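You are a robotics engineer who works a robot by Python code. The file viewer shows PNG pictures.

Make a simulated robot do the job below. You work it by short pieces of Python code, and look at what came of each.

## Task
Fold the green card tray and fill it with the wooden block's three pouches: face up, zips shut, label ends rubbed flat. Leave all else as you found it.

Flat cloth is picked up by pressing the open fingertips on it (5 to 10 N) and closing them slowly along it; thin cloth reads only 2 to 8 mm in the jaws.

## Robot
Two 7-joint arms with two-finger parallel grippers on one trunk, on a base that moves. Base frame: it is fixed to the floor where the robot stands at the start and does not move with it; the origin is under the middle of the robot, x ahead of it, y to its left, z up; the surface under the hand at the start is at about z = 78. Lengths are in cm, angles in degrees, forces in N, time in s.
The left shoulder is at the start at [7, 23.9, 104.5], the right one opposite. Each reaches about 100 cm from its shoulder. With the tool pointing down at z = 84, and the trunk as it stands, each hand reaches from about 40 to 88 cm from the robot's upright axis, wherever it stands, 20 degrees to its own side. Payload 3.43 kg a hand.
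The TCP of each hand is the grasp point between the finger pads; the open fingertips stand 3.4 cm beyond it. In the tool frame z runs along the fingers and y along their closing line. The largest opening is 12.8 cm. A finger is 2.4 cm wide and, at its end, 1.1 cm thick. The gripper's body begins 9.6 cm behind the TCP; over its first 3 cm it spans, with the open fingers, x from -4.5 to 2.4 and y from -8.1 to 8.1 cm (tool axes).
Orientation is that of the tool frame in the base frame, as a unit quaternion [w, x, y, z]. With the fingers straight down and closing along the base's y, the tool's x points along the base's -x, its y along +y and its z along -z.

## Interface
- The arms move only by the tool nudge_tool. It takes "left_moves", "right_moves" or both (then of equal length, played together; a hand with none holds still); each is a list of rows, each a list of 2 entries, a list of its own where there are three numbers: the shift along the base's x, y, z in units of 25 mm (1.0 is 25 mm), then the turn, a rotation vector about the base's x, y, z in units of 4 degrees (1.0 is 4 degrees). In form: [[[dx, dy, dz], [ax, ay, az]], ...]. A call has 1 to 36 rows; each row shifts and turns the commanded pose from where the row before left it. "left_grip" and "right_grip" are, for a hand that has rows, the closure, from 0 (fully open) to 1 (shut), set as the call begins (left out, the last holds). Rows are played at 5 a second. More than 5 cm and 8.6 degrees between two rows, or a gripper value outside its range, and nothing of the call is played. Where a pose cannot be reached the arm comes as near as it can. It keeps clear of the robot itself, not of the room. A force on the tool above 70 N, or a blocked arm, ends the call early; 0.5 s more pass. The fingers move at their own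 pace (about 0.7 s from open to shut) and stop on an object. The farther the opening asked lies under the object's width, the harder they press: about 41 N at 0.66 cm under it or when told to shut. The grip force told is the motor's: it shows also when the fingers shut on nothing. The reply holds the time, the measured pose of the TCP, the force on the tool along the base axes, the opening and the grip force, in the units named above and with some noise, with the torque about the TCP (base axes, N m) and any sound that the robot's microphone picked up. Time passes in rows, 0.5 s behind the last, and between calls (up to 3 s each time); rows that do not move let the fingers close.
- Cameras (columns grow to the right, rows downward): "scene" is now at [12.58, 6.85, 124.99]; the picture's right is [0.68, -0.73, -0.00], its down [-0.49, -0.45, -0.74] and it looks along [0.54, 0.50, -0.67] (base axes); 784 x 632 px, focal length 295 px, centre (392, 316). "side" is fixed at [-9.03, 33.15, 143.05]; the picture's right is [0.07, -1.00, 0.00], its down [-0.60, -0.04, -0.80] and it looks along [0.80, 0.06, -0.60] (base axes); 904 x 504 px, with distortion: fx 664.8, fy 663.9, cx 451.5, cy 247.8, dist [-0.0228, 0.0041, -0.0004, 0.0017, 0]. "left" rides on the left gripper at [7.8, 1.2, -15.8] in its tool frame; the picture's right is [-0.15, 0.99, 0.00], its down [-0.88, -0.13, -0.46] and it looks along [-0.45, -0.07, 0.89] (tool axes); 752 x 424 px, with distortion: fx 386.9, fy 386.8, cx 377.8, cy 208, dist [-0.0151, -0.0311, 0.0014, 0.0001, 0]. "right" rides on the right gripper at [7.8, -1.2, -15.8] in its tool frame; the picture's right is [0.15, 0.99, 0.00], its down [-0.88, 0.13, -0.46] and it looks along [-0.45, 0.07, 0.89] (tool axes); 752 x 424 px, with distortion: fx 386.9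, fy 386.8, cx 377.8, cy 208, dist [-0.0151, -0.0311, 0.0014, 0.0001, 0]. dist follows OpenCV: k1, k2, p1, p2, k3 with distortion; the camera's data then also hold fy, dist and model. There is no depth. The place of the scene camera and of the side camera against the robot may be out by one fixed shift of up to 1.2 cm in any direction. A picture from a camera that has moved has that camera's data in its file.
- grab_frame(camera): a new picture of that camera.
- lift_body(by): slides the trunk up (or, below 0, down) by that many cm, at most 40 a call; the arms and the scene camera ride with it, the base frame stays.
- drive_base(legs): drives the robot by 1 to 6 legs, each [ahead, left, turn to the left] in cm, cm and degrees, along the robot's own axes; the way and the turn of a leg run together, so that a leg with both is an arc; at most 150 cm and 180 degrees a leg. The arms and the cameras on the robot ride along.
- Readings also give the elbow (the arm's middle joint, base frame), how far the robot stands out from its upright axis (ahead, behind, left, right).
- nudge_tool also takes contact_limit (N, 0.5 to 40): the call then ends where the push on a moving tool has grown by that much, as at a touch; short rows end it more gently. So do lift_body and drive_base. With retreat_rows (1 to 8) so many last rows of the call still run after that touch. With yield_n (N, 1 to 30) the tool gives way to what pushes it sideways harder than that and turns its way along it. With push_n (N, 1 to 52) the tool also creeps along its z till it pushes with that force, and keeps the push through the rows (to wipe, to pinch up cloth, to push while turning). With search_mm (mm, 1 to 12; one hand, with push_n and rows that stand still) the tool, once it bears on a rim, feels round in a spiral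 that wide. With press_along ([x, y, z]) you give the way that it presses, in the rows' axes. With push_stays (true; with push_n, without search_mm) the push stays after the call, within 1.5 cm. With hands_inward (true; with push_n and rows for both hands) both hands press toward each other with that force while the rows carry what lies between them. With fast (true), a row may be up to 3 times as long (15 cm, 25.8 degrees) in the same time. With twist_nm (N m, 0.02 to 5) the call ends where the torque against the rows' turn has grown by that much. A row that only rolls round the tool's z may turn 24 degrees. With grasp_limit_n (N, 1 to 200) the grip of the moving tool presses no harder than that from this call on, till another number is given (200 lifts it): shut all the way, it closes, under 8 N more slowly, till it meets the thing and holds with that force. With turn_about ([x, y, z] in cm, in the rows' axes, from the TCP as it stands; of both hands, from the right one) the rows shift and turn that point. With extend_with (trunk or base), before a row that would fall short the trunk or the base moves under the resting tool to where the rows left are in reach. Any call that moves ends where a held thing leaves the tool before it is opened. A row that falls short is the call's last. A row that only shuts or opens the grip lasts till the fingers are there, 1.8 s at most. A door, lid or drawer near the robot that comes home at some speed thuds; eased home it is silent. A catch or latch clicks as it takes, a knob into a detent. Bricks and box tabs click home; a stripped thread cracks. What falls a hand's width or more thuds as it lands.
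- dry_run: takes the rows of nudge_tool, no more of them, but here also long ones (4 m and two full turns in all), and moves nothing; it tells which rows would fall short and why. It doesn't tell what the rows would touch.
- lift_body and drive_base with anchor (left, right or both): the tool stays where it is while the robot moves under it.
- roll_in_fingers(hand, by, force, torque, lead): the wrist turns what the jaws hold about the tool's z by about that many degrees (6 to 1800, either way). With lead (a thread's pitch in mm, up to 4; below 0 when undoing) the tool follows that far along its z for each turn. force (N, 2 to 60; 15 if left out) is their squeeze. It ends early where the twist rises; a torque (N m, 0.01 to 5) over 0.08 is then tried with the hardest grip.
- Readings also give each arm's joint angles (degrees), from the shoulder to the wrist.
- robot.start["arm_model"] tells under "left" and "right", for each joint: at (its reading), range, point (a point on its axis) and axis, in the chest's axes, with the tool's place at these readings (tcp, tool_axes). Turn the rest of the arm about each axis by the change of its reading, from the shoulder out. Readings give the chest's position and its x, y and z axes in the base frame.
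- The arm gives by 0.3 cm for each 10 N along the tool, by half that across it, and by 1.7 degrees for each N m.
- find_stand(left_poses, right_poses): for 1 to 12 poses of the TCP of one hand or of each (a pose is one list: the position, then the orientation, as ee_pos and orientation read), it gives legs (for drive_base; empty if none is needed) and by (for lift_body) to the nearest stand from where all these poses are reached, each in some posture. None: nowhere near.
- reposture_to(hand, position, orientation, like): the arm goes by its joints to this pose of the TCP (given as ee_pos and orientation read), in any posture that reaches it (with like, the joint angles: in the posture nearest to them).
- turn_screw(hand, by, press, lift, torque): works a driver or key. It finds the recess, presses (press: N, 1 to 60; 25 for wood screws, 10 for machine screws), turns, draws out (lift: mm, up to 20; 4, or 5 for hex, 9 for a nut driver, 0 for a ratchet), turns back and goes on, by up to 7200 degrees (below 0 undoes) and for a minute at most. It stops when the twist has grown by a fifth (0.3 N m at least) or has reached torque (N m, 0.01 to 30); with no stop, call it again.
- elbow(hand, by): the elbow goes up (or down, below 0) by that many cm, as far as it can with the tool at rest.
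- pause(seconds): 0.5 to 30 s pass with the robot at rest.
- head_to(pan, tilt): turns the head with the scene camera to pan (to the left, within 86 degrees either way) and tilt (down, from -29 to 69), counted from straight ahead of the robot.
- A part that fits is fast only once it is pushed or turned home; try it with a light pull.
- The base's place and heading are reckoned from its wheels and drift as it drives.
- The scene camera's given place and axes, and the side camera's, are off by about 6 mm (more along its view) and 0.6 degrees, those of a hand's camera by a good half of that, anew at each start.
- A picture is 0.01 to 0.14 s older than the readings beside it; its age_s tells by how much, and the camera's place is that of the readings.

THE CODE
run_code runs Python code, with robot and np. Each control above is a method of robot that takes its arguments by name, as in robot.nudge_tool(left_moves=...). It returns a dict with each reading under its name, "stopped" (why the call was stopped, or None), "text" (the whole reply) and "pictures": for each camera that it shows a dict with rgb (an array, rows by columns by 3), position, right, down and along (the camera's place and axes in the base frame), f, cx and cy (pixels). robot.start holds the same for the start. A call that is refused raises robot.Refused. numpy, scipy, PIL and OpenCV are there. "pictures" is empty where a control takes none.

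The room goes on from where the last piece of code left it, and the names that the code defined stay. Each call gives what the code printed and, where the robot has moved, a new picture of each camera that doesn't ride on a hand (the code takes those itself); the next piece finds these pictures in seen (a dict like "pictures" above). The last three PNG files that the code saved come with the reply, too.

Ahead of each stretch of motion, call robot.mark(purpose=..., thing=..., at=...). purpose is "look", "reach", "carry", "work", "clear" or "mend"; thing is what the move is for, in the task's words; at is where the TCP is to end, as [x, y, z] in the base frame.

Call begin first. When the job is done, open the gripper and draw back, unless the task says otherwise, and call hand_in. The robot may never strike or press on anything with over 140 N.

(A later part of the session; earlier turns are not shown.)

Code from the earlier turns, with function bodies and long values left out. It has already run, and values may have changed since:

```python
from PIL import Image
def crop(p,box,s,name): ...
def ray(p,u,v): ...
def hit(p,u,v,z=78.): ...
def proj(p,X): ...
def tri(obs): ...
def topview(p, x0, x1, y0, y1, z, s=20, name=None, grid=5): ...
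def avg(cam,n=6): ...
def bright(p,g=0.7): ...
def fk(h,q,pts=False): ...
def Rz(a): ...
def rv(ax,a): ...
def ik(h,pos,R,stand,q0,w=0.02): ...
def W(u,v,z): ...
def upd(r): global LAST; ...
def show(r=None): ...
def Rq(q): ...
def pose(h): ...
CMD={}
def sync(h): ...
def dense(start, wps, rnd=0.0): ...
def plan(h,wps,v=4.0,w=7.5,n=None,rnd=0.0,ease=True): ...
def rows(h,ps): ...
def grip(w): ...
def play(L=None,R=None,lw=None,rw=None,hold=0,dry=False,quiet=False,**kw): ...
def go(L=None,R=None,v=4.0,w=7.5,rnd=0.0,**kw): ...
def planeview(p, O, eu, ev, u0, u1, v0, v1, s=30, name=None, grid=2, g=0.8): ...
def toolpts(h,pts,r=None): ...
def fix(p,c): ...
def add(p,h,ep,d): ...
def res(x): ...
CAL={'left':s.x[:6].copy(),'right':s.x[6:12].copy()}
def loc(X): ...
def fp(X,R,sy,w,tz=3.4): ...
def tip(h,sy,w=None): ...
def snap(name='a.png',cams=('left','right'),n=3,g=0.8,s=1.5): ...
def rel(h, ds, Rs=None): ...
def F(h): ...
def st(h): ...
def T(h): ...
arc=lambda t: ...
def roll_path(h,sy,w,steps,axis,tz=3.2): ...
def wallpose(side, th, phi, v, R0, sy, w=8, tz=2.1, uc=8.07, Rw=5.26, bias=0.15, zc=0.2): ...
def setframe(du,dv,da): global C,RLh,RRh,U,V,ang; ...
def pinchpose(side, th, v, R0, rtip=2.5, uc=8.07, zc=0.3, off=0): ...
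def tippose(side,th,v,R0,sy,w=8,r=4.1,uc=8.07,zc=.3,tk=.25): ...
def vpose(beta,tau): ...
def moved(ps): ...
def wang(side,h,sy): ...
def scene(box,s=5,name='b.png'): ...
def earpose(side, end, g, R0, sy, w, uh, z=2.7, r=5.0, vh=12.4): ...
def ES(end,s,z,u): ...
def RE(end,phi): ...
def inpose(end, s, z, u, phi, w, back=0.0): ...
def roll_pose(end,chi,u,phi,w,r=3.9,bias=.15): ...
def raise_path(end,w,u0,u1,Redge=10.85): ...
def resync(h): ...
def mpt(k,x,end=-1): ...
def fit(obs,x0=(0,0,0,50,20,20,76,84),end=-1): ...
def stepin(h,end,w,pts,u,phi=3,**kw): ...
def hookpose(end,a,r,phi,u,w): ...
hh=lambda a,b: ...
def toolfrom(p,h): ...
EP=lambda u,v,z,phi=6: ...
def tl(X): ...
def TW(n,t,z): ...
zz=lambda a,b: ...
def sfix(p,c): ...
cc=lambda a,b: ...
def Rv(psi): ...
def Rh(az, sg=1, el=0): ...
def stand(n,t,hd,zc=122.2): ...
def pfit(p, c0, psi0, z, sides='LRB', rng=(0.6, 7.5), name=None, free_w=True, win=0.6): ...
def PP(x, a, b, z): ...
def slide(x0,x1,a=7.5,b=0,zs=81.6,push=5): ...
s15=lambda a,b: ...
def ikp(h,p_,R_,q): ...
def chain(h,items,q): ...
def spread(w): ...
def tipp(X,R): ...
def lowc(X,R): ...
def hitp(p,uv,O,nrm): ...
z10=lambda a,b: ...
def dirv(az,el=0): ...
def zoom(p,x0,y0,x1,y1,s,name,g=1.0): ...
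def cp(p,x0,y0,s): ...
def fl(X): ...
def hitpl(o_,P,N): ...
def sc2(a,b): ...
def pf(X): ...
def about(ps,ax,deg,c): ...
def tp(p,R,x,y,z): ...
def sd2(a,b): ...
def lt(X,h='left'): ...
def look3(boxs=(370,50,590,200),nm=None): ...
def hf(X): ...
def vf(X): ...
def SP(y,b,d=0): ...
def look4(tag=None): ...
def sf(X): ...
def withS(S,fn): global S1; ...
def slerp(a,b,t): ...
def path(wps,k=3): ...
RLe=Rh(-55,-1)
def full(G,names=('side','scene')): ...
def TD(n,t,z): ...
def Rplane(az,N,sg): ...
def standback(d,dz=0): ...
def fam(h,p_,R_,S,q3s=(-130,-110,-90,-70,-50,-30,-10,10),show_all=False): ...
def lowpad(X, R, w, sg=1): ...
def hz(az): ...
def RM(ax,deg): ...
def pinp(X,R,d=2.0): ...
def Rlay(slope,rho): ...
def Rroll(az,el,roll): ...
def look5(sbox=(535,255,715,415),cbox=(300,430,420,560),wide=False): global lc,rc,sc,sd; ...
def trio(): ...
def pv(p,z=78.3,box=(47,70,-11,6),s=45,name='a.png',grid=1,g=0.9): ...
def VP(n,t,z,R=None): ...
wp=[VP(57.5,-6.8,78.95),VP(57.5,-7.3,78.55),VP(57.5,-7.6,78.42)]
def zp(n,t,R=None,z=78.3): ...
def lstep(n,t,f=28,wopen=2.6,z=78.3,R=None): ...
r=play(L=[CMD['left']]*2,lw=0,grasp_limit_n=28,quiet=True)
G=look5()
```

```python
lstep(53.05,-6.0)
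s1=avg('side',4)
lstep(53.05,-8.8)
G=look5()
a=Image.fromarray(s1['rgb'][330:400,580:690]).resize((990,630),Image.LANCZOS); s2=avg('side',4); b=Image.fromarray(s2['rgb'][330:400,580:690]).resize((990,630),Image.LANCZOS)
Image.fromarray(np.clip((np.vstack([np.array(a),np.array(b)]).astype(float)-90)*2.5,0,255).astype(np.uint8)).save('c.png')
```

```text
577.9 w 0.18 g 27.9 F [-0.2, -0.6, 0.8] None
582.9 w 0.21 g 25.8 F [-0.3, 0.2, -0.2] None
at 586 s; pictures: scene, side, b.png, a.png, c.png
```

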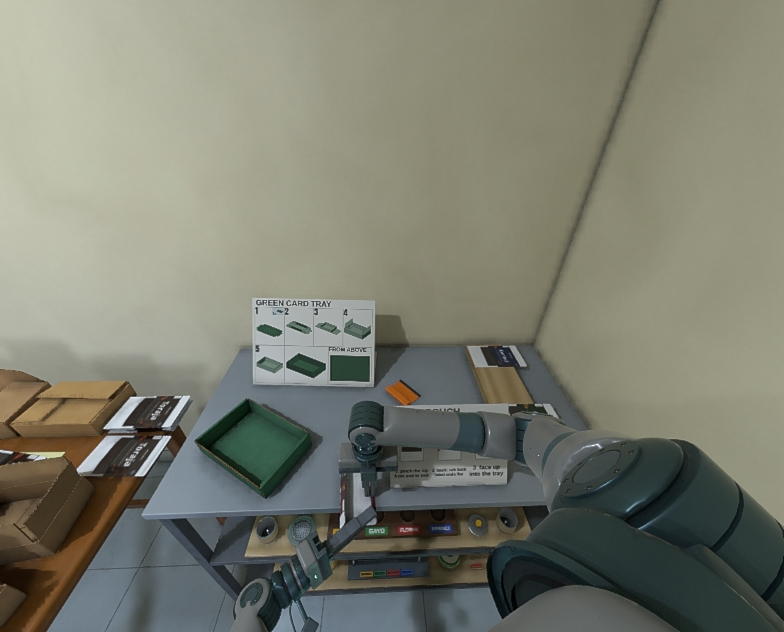

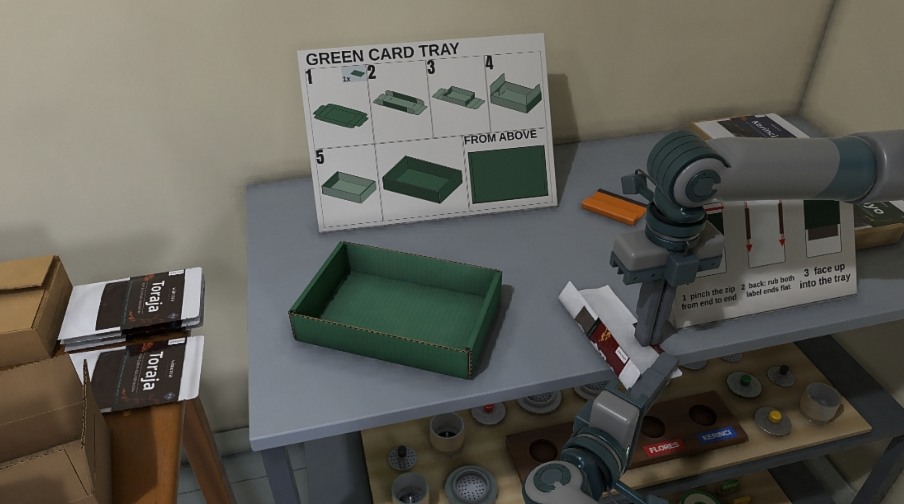

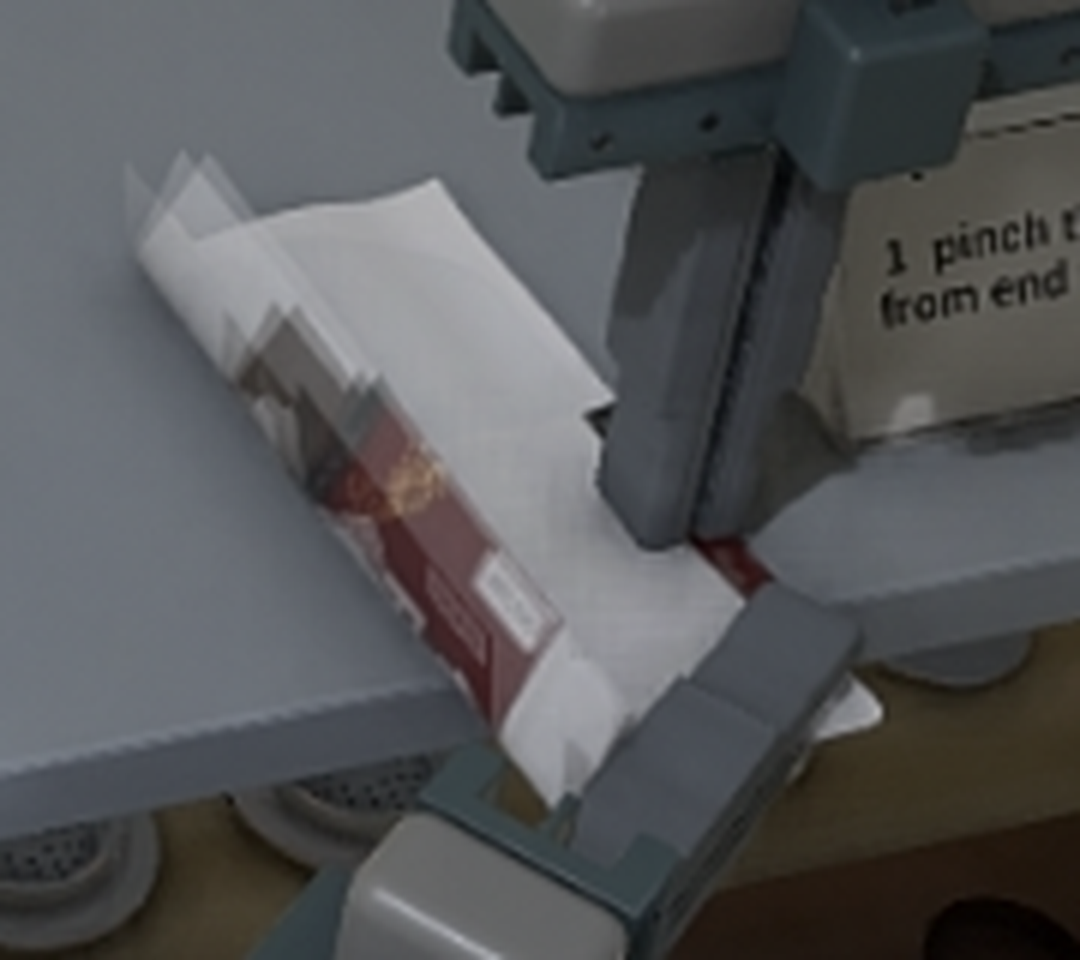

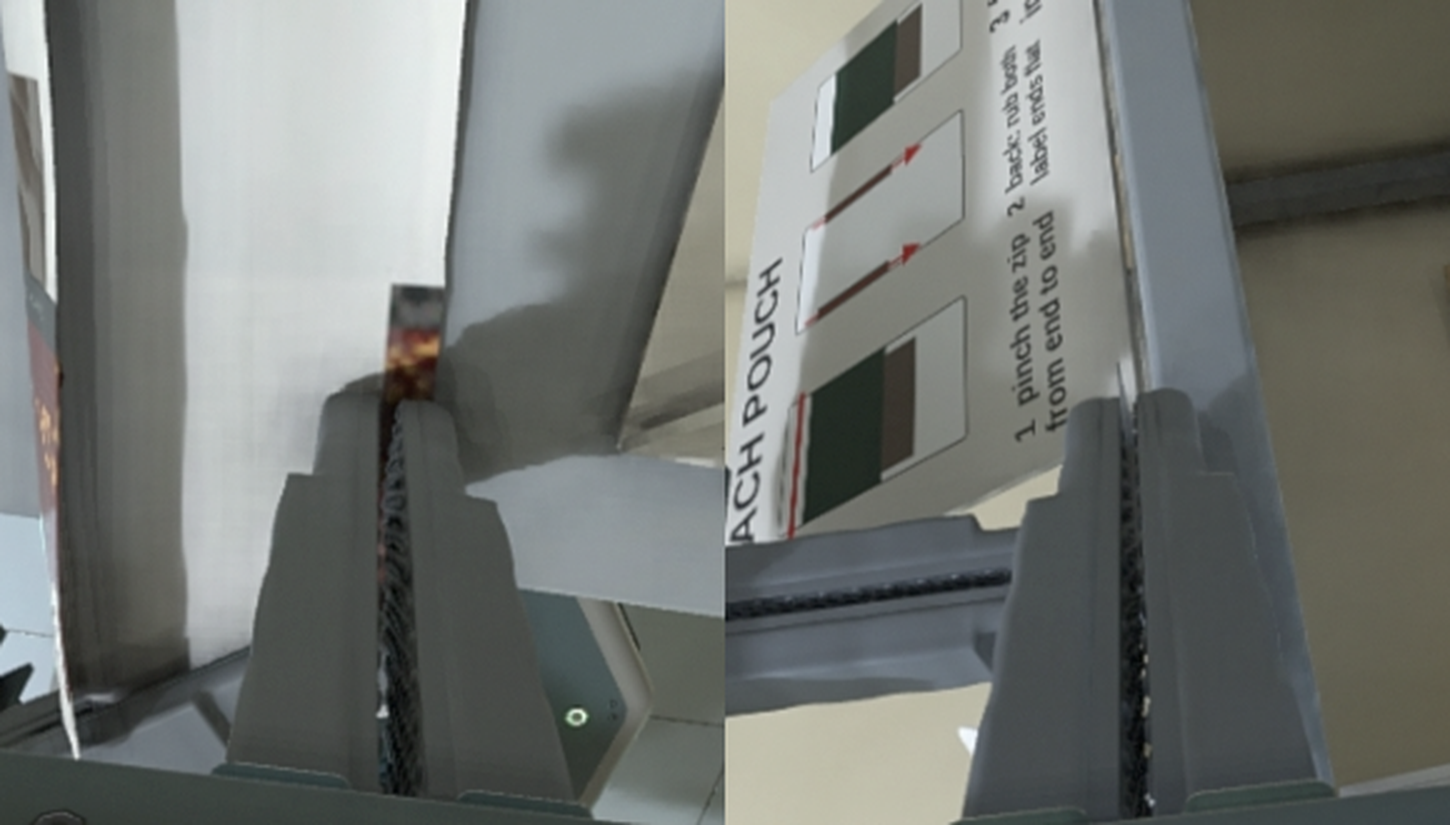

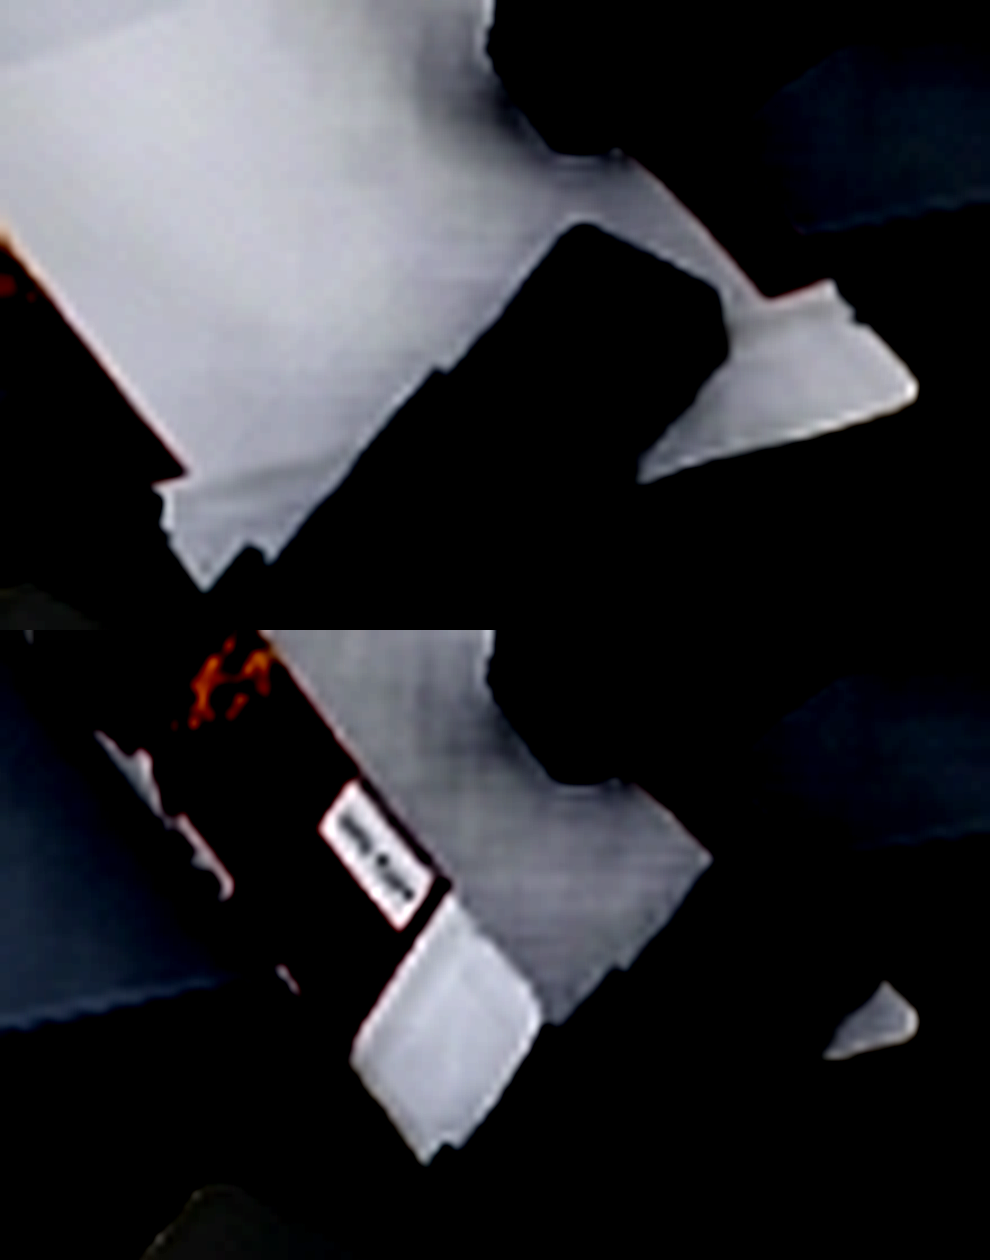

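```python
robot.mark(purpose='clear',thing='Flores pouch zip',at=list(map(float,CMD['left'][0])))
r=play(L=[CMD['left']]*2,lw=2.4)
G=look5()
```

```text
t 587.0 stopped None
  left [50.55, 10.1, 78.43] [-0.318, 0.315, -0.632, 0.633] F [-0.2, -0.1, -0.4] T [0.02, 0.02, 0.0] w 2.35 g 0.1 q [  6.  -2. -34.  66. 103. -58. -22.] el [ 2. 14. 92.]
  right [57.25, 10.19, 81.81] [0.0, 0.988, 0.155, -0.002] F [-0.6, -0.1, 0.2] T [-0.01, -0.01, 0.0] w 0.37 g 0.0 q [ 22.  42. -48. 115.  44. -97. -93.] el [ 63. -23. 104.]
  > left joints allow a turn about the tool's z of: [150.0, -220.0]
  > stops so far: 1, the hardest at 103 N
at 587 s; pictures: scene, side, b.png, c.png, a.png
```

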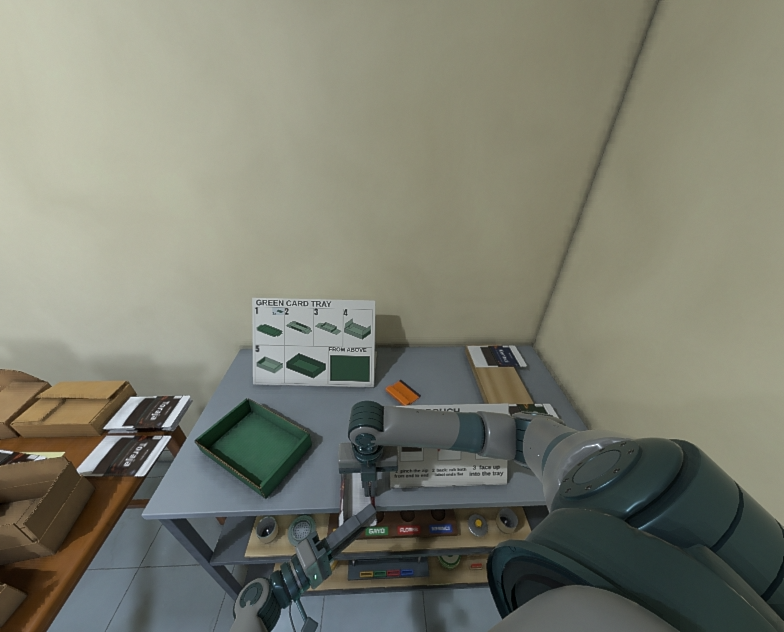

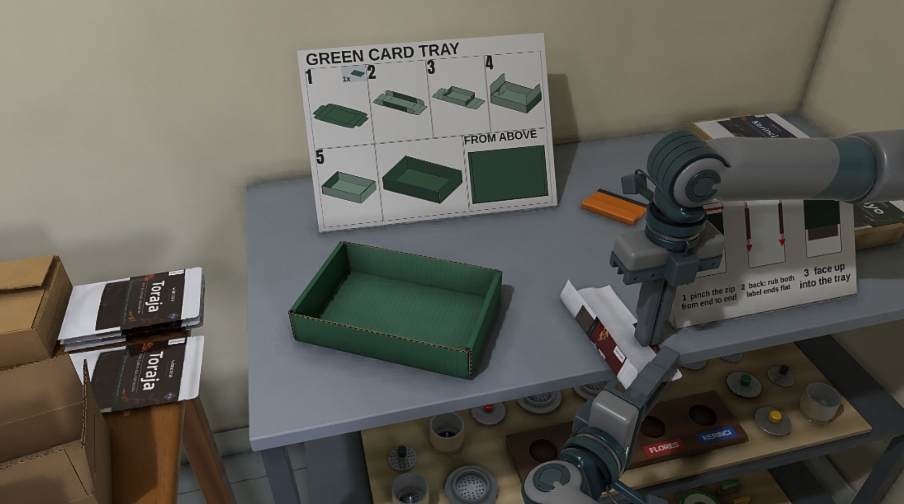

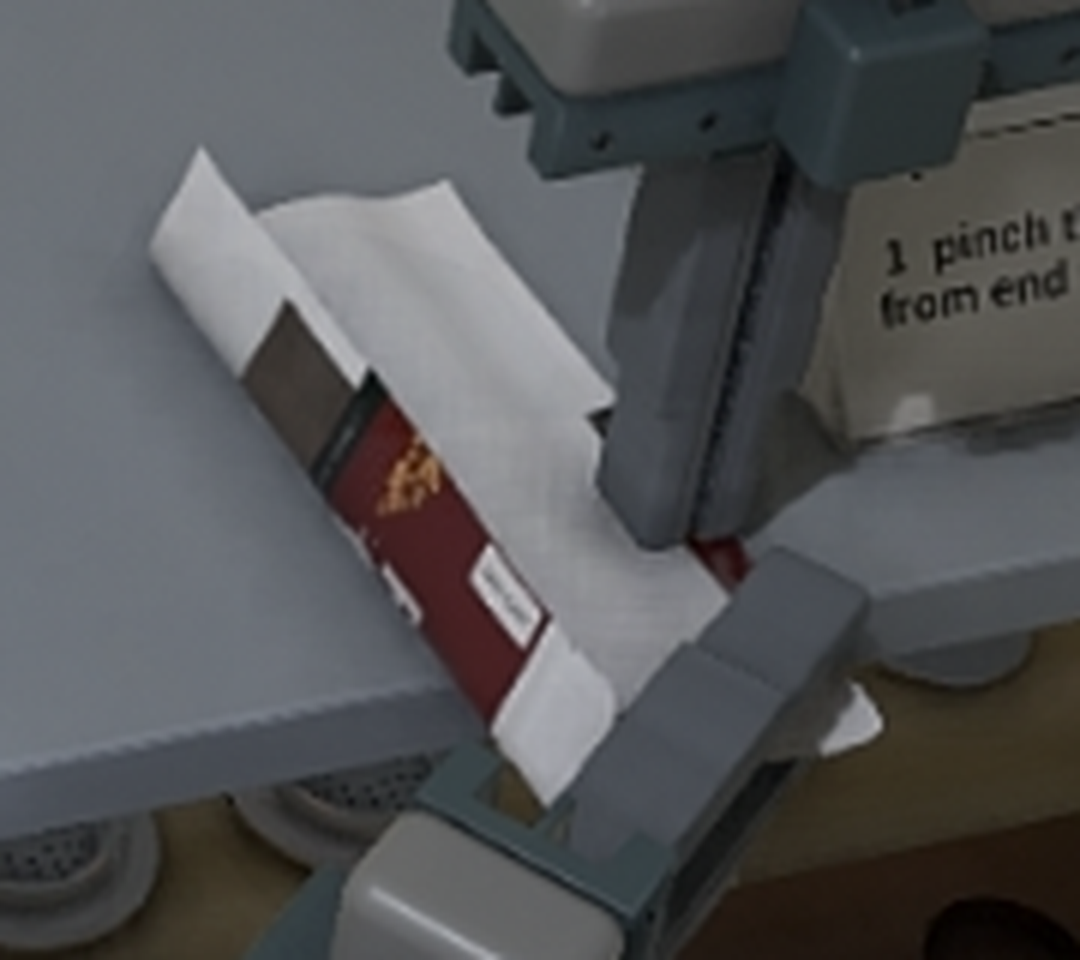

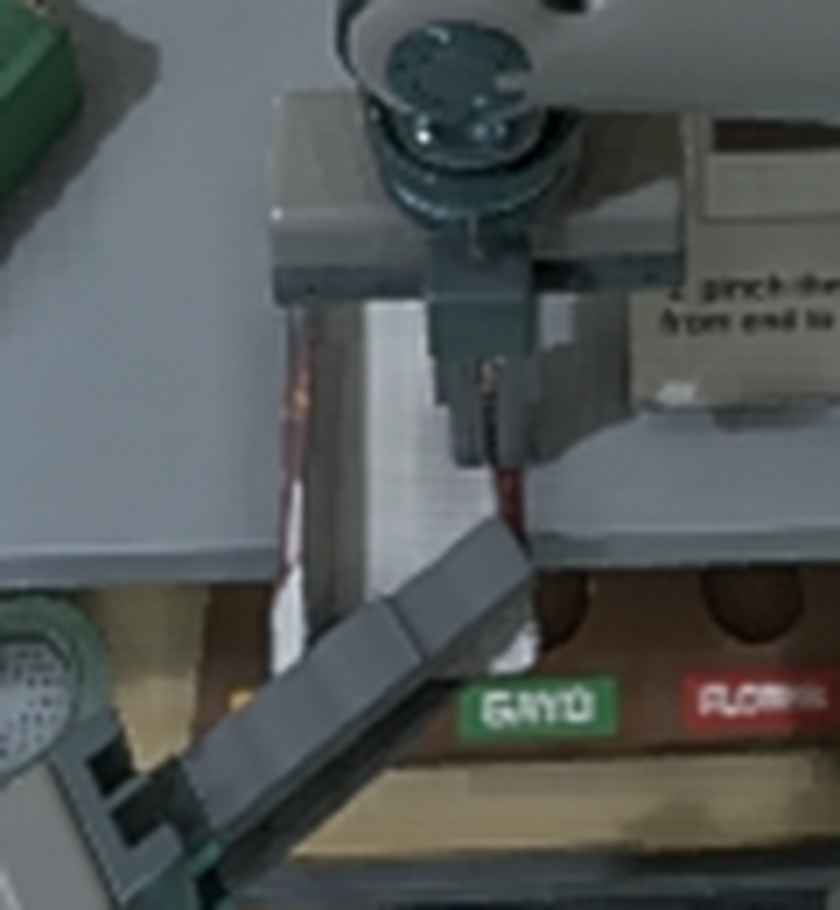

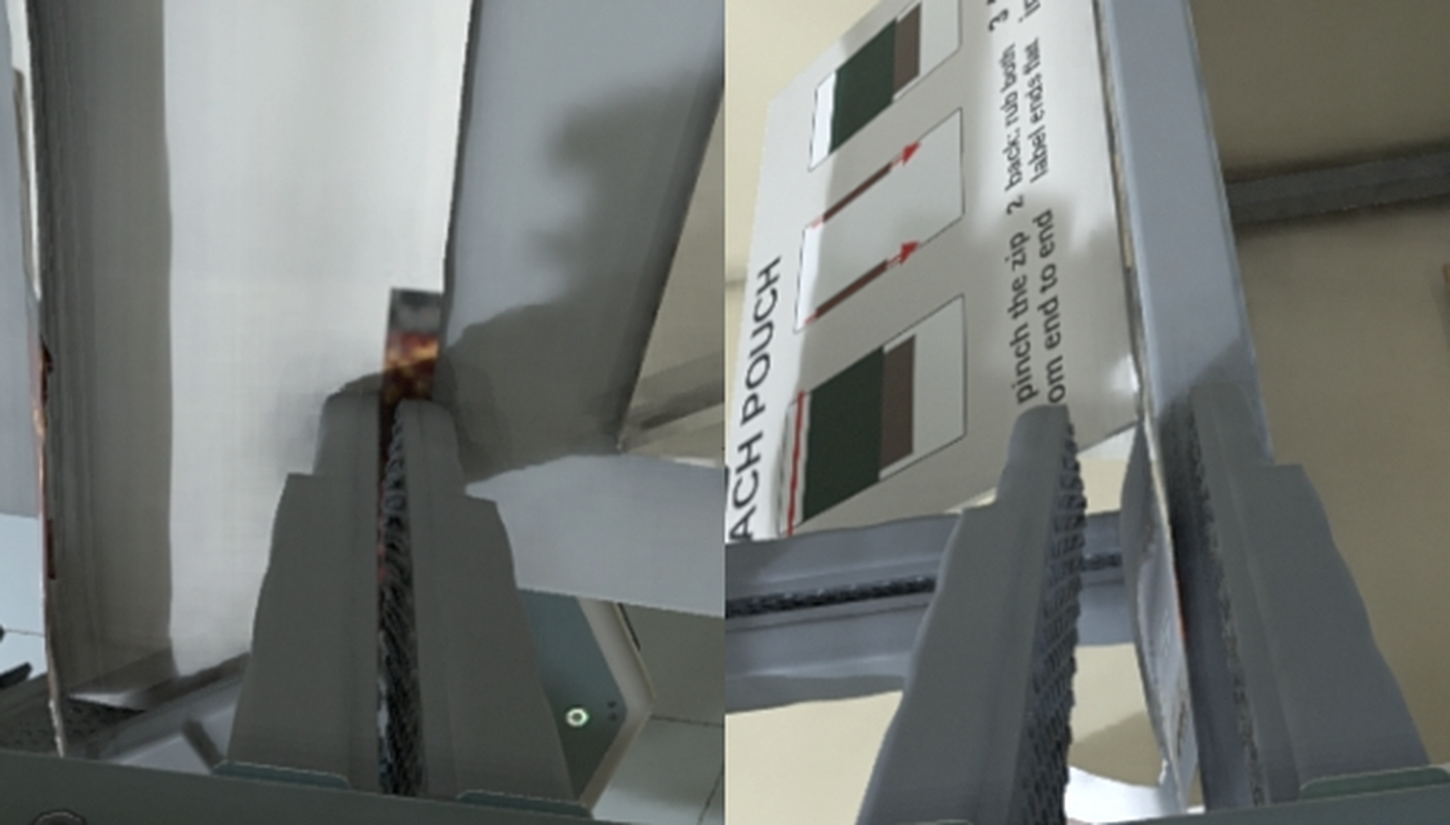

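```python
Gpre=fix(avg('right',4),CAL['right'])
Rt=RM(hz(0),2.0)@Rv(183)
wp=[VP(58.2,-7.5,78.75,Rt),VP(60.2,-7.3,78.75,Rt),VP(60.2,-7.3,78.45,Rt)]
robot.mark(purpose='work',thing='Flores pouch, press its label end',at=list(map(float,wp[-1][0])))
r=go(R=wp,v=1.0,quiet=True)
r=go(R=[VP(60.2,-7.3,77.7,Rt)],v=0.1,contact_limit=4,quiet=True)
r=upd(robot.pause(seconds=0.5)); print(tl(r['right_contact_force']),tl(r['right_torque']),tl(tip('right',1)),tl(tip('right',-1)),tl(CMD['right'][0]))
G=look5()
```

```text
[0.22 0.35 0.3 ] [-0.02  0.01  0.01] [60.36 -7.62 78.21] [60.34 -7.25 78.22] [60.34 -7.54 81.61]
at 594 s; pictures: scene, side, b.png, c.png, a.png
```

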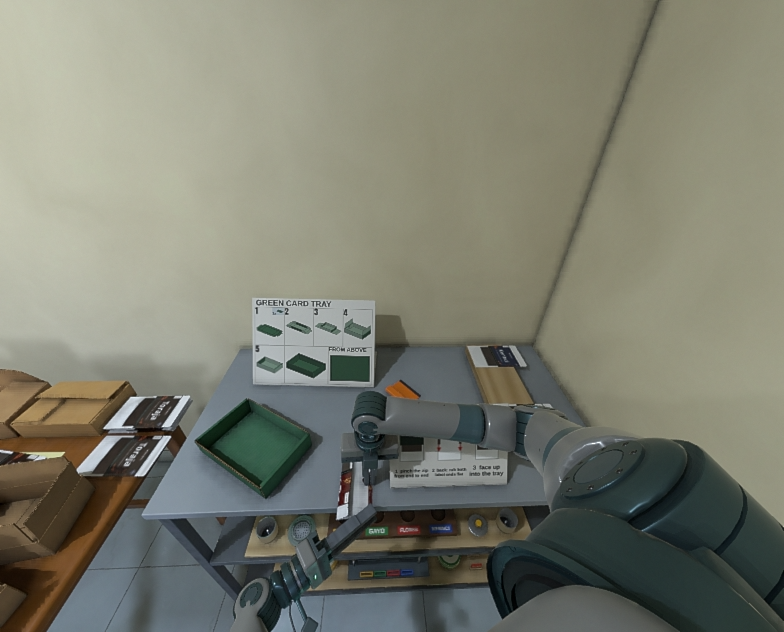

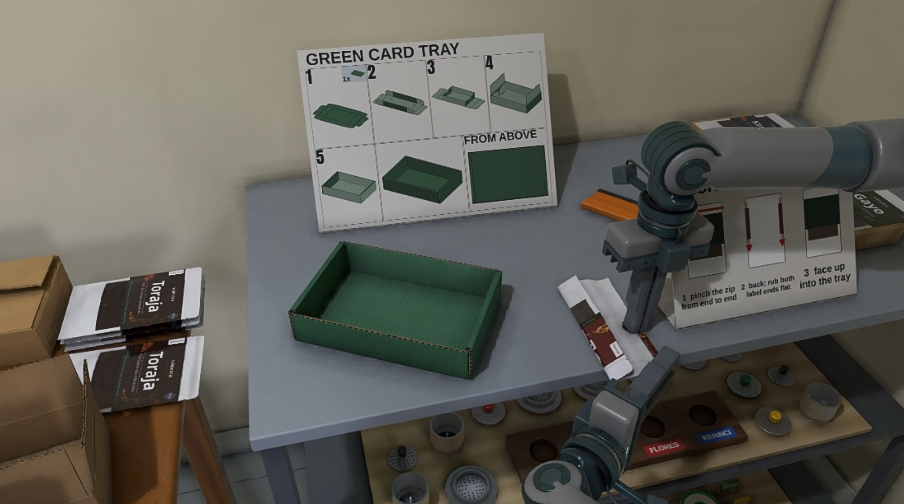

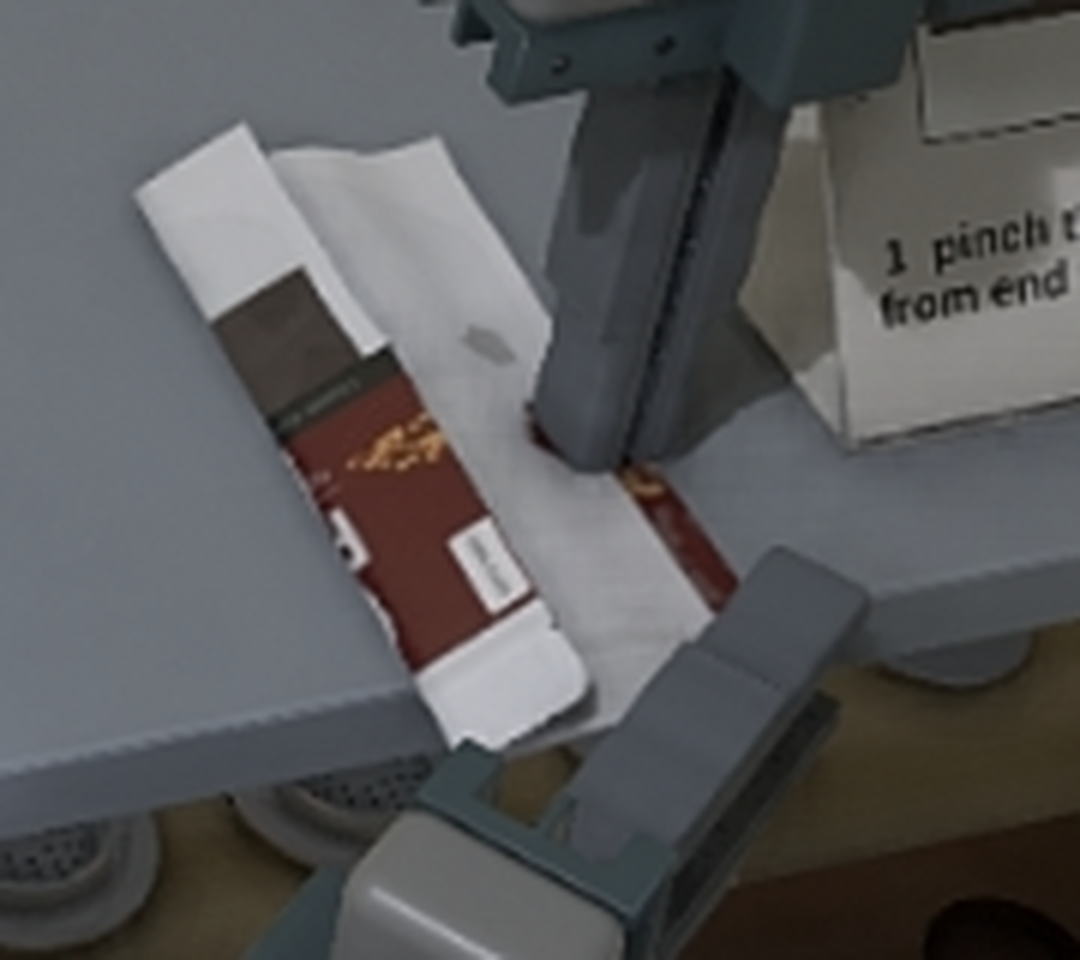

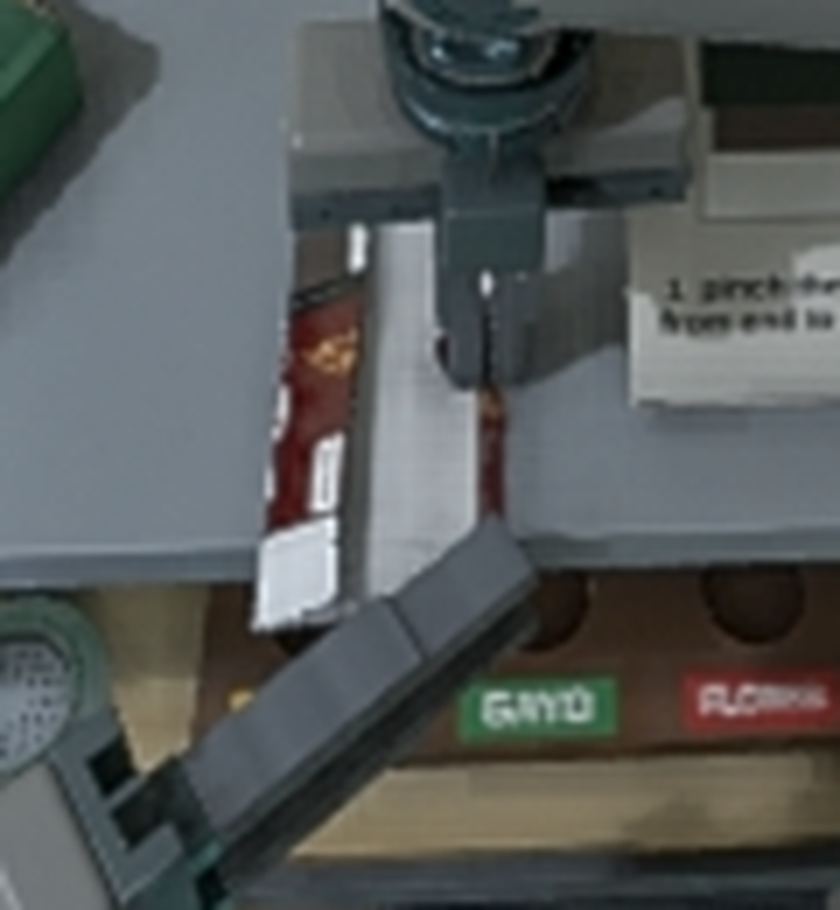

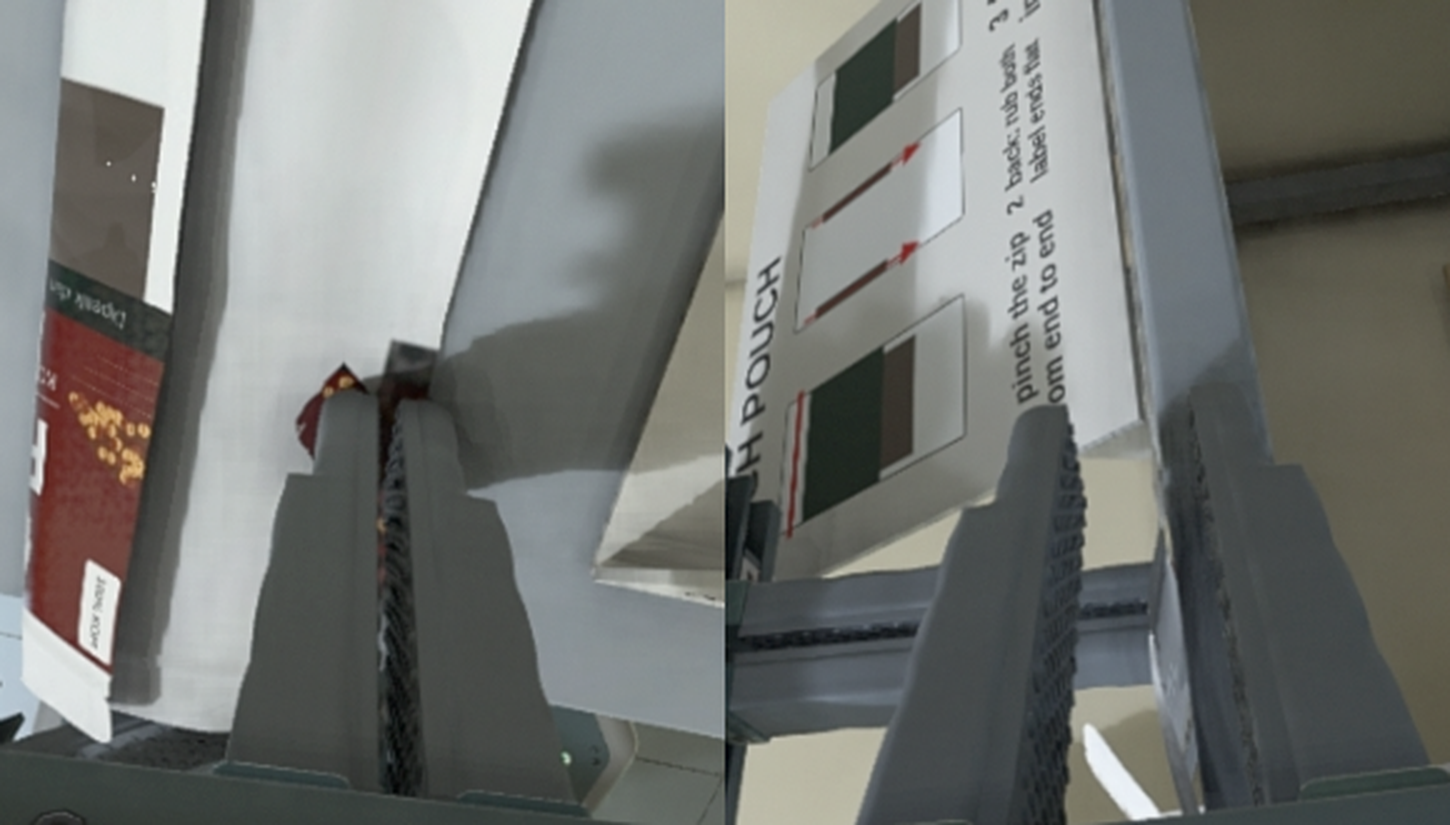

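```python
def spread(anchor,th,w,psi=180-4,y0=0.6):
    R=RM(hz(psi-180),th)@Rv(psi)
    return (anchor-R@np.array([0,w/2+y0,3.4]),R)
anc=tip('right',1)+pose('right')[1][:,1]*0.6; anc[2]=78.23; print(tl(anc))
robot.mark(purpose='mend',thing='Flores pouch, spread its folded strip',at=list(map(float,spread(anc,9,8)[0])))
for th,w_ in ((5,1.4),(8,2.4),(9,3.3),(9,4.1),(9,4.9),(9,5.7),(9,6.5)):
    r=play(R=[spread(anc,th,w_,psi=181)],rw=w_,quiet=True); print(r['clock'],r['right_gripper_width'],tl(r['right_contact_force']),tl(tip('right',1)),tl(tip('right',-1)))
G=look5()
```

```text
[60.4  -8.21 78.23]
595.2 1.36 [-0.7   0.43  0.1 ] [60.08 -7.61 78.34] [60.07 -6.25 78.46]
596.5 2.47 [-0.44 -0.07  0.  ] [60.19 -7.76 78.36] [60.16 -5.31 78.71]
597.4 3.36 [0.02 0.73 1.2 ] [60.33 -7.67 78.36] [60.29 -4.35 78.88]
598.4 4.03 [ 0.22 -0.28 -0.7 ] [60.22 -7.52 78.43] [60.16 -3.54 79.05]
599.4 4.96 [-0.57  0.18  0.6 ] [60.37 -7.64 78.34] [60.3  -2.74 79.1 ]
600.4 5.63 [ 0.41 -0.03  0.2 ] [60.25 -7.58 78.33] [60.18 -2.02 79.19]
601.3 6.54 [-0.15 -0.48 -0.7 ] [60.28 -7.59 78.26] [60.18 -1.13 79.26]
at 601 s; pictures: scene, side, b.png, c.png, a.png
```

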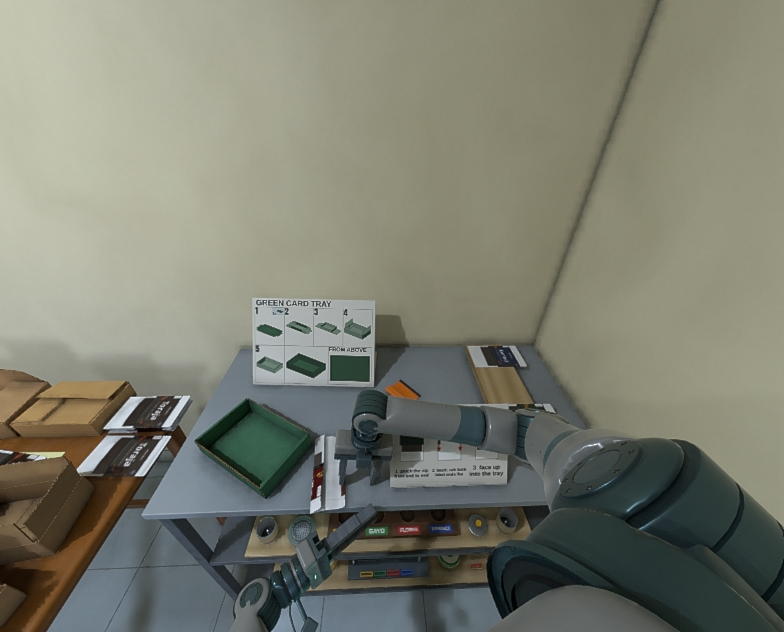

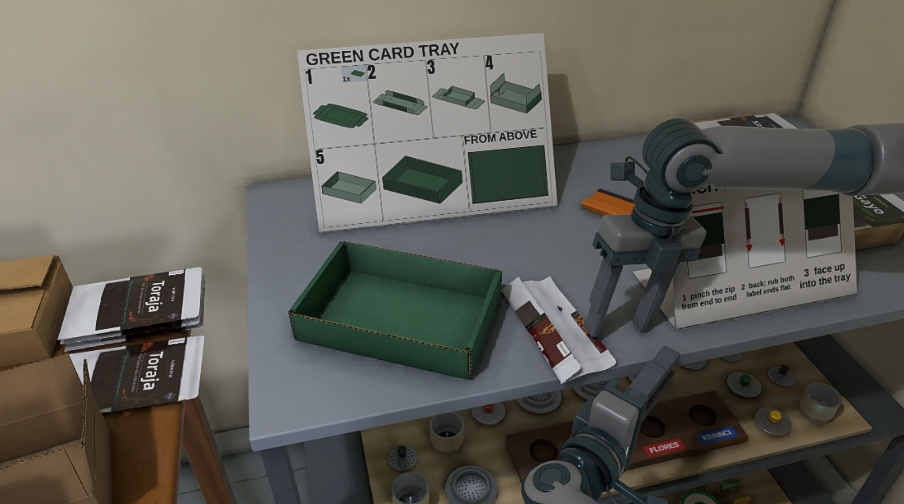

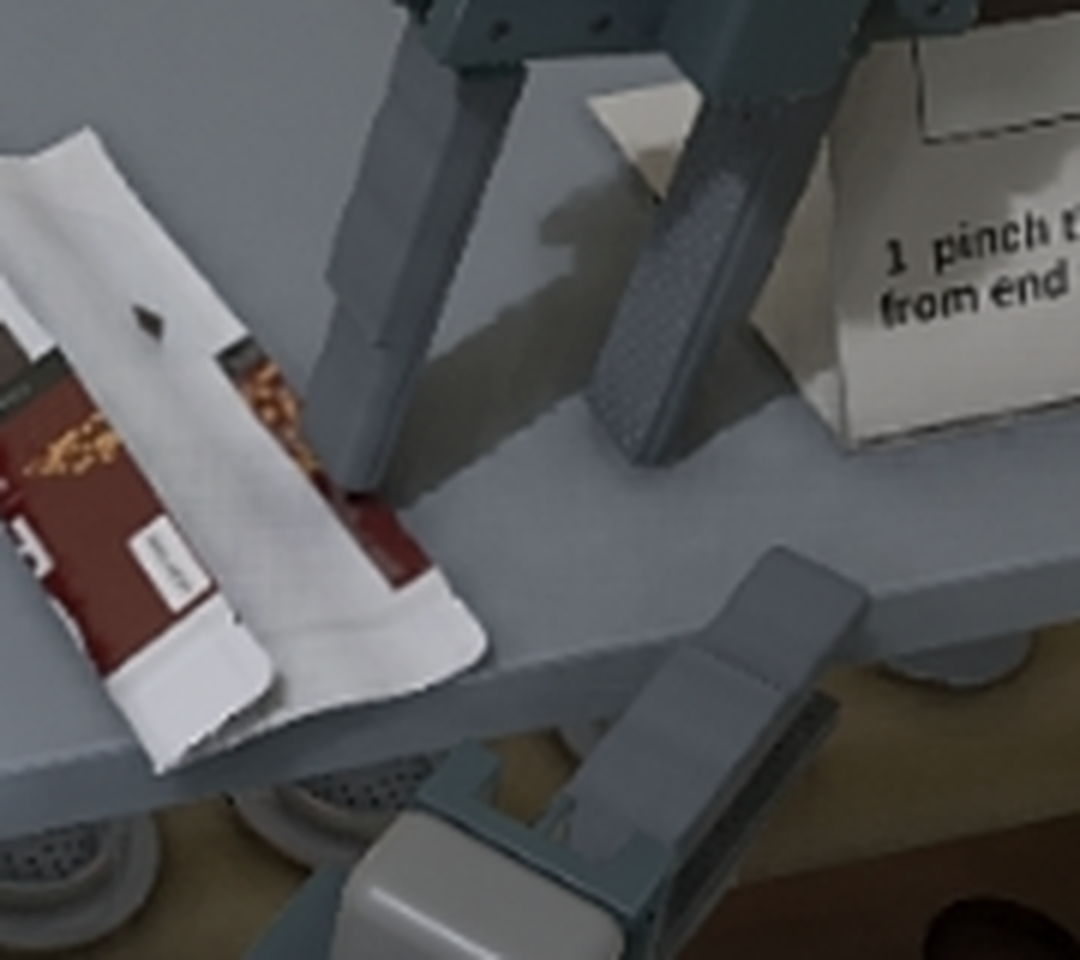

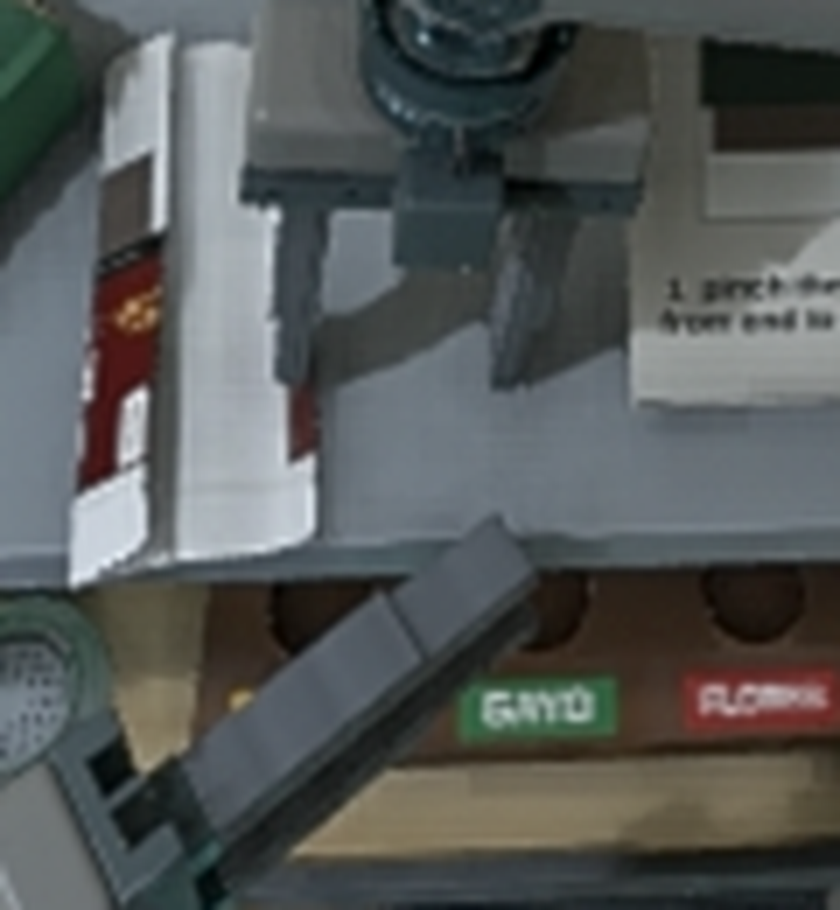

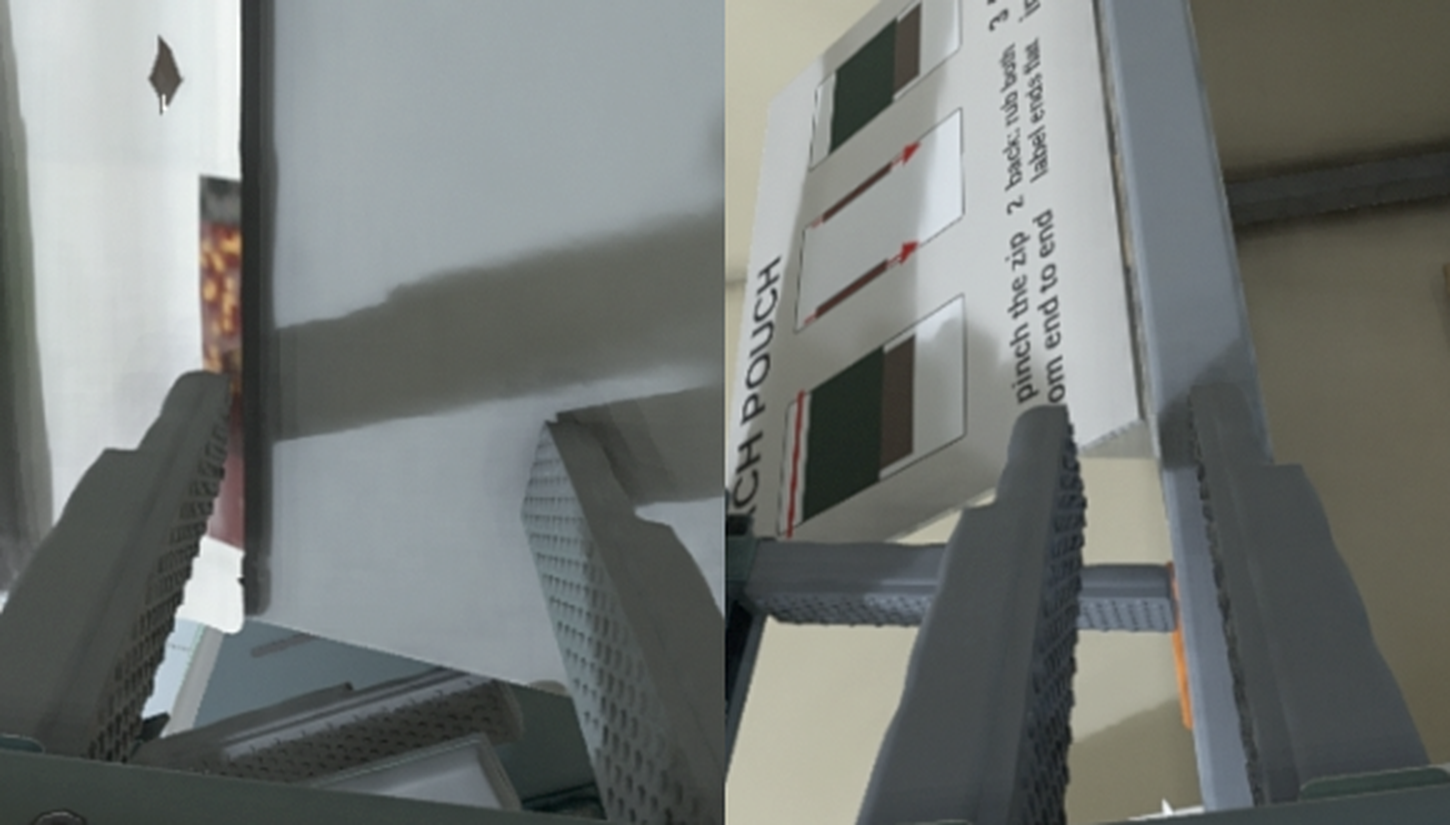

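```python
G['side']=avg('side',8); G['right']=fix(avg('right',4),CAL['right']); G['left']=fix(avg('left',4),CAL['left'])
zoom(G['side'],490,265,650,395,8,'b.png',0.75); zoom(G['left'],330,190,450,424,6,'c.png',0.8); zoom(G['right'],60,0,400,300,4,'a.png',0.9)
```

```text
at 601 s; pictures: b.png, c.png, a.png
```

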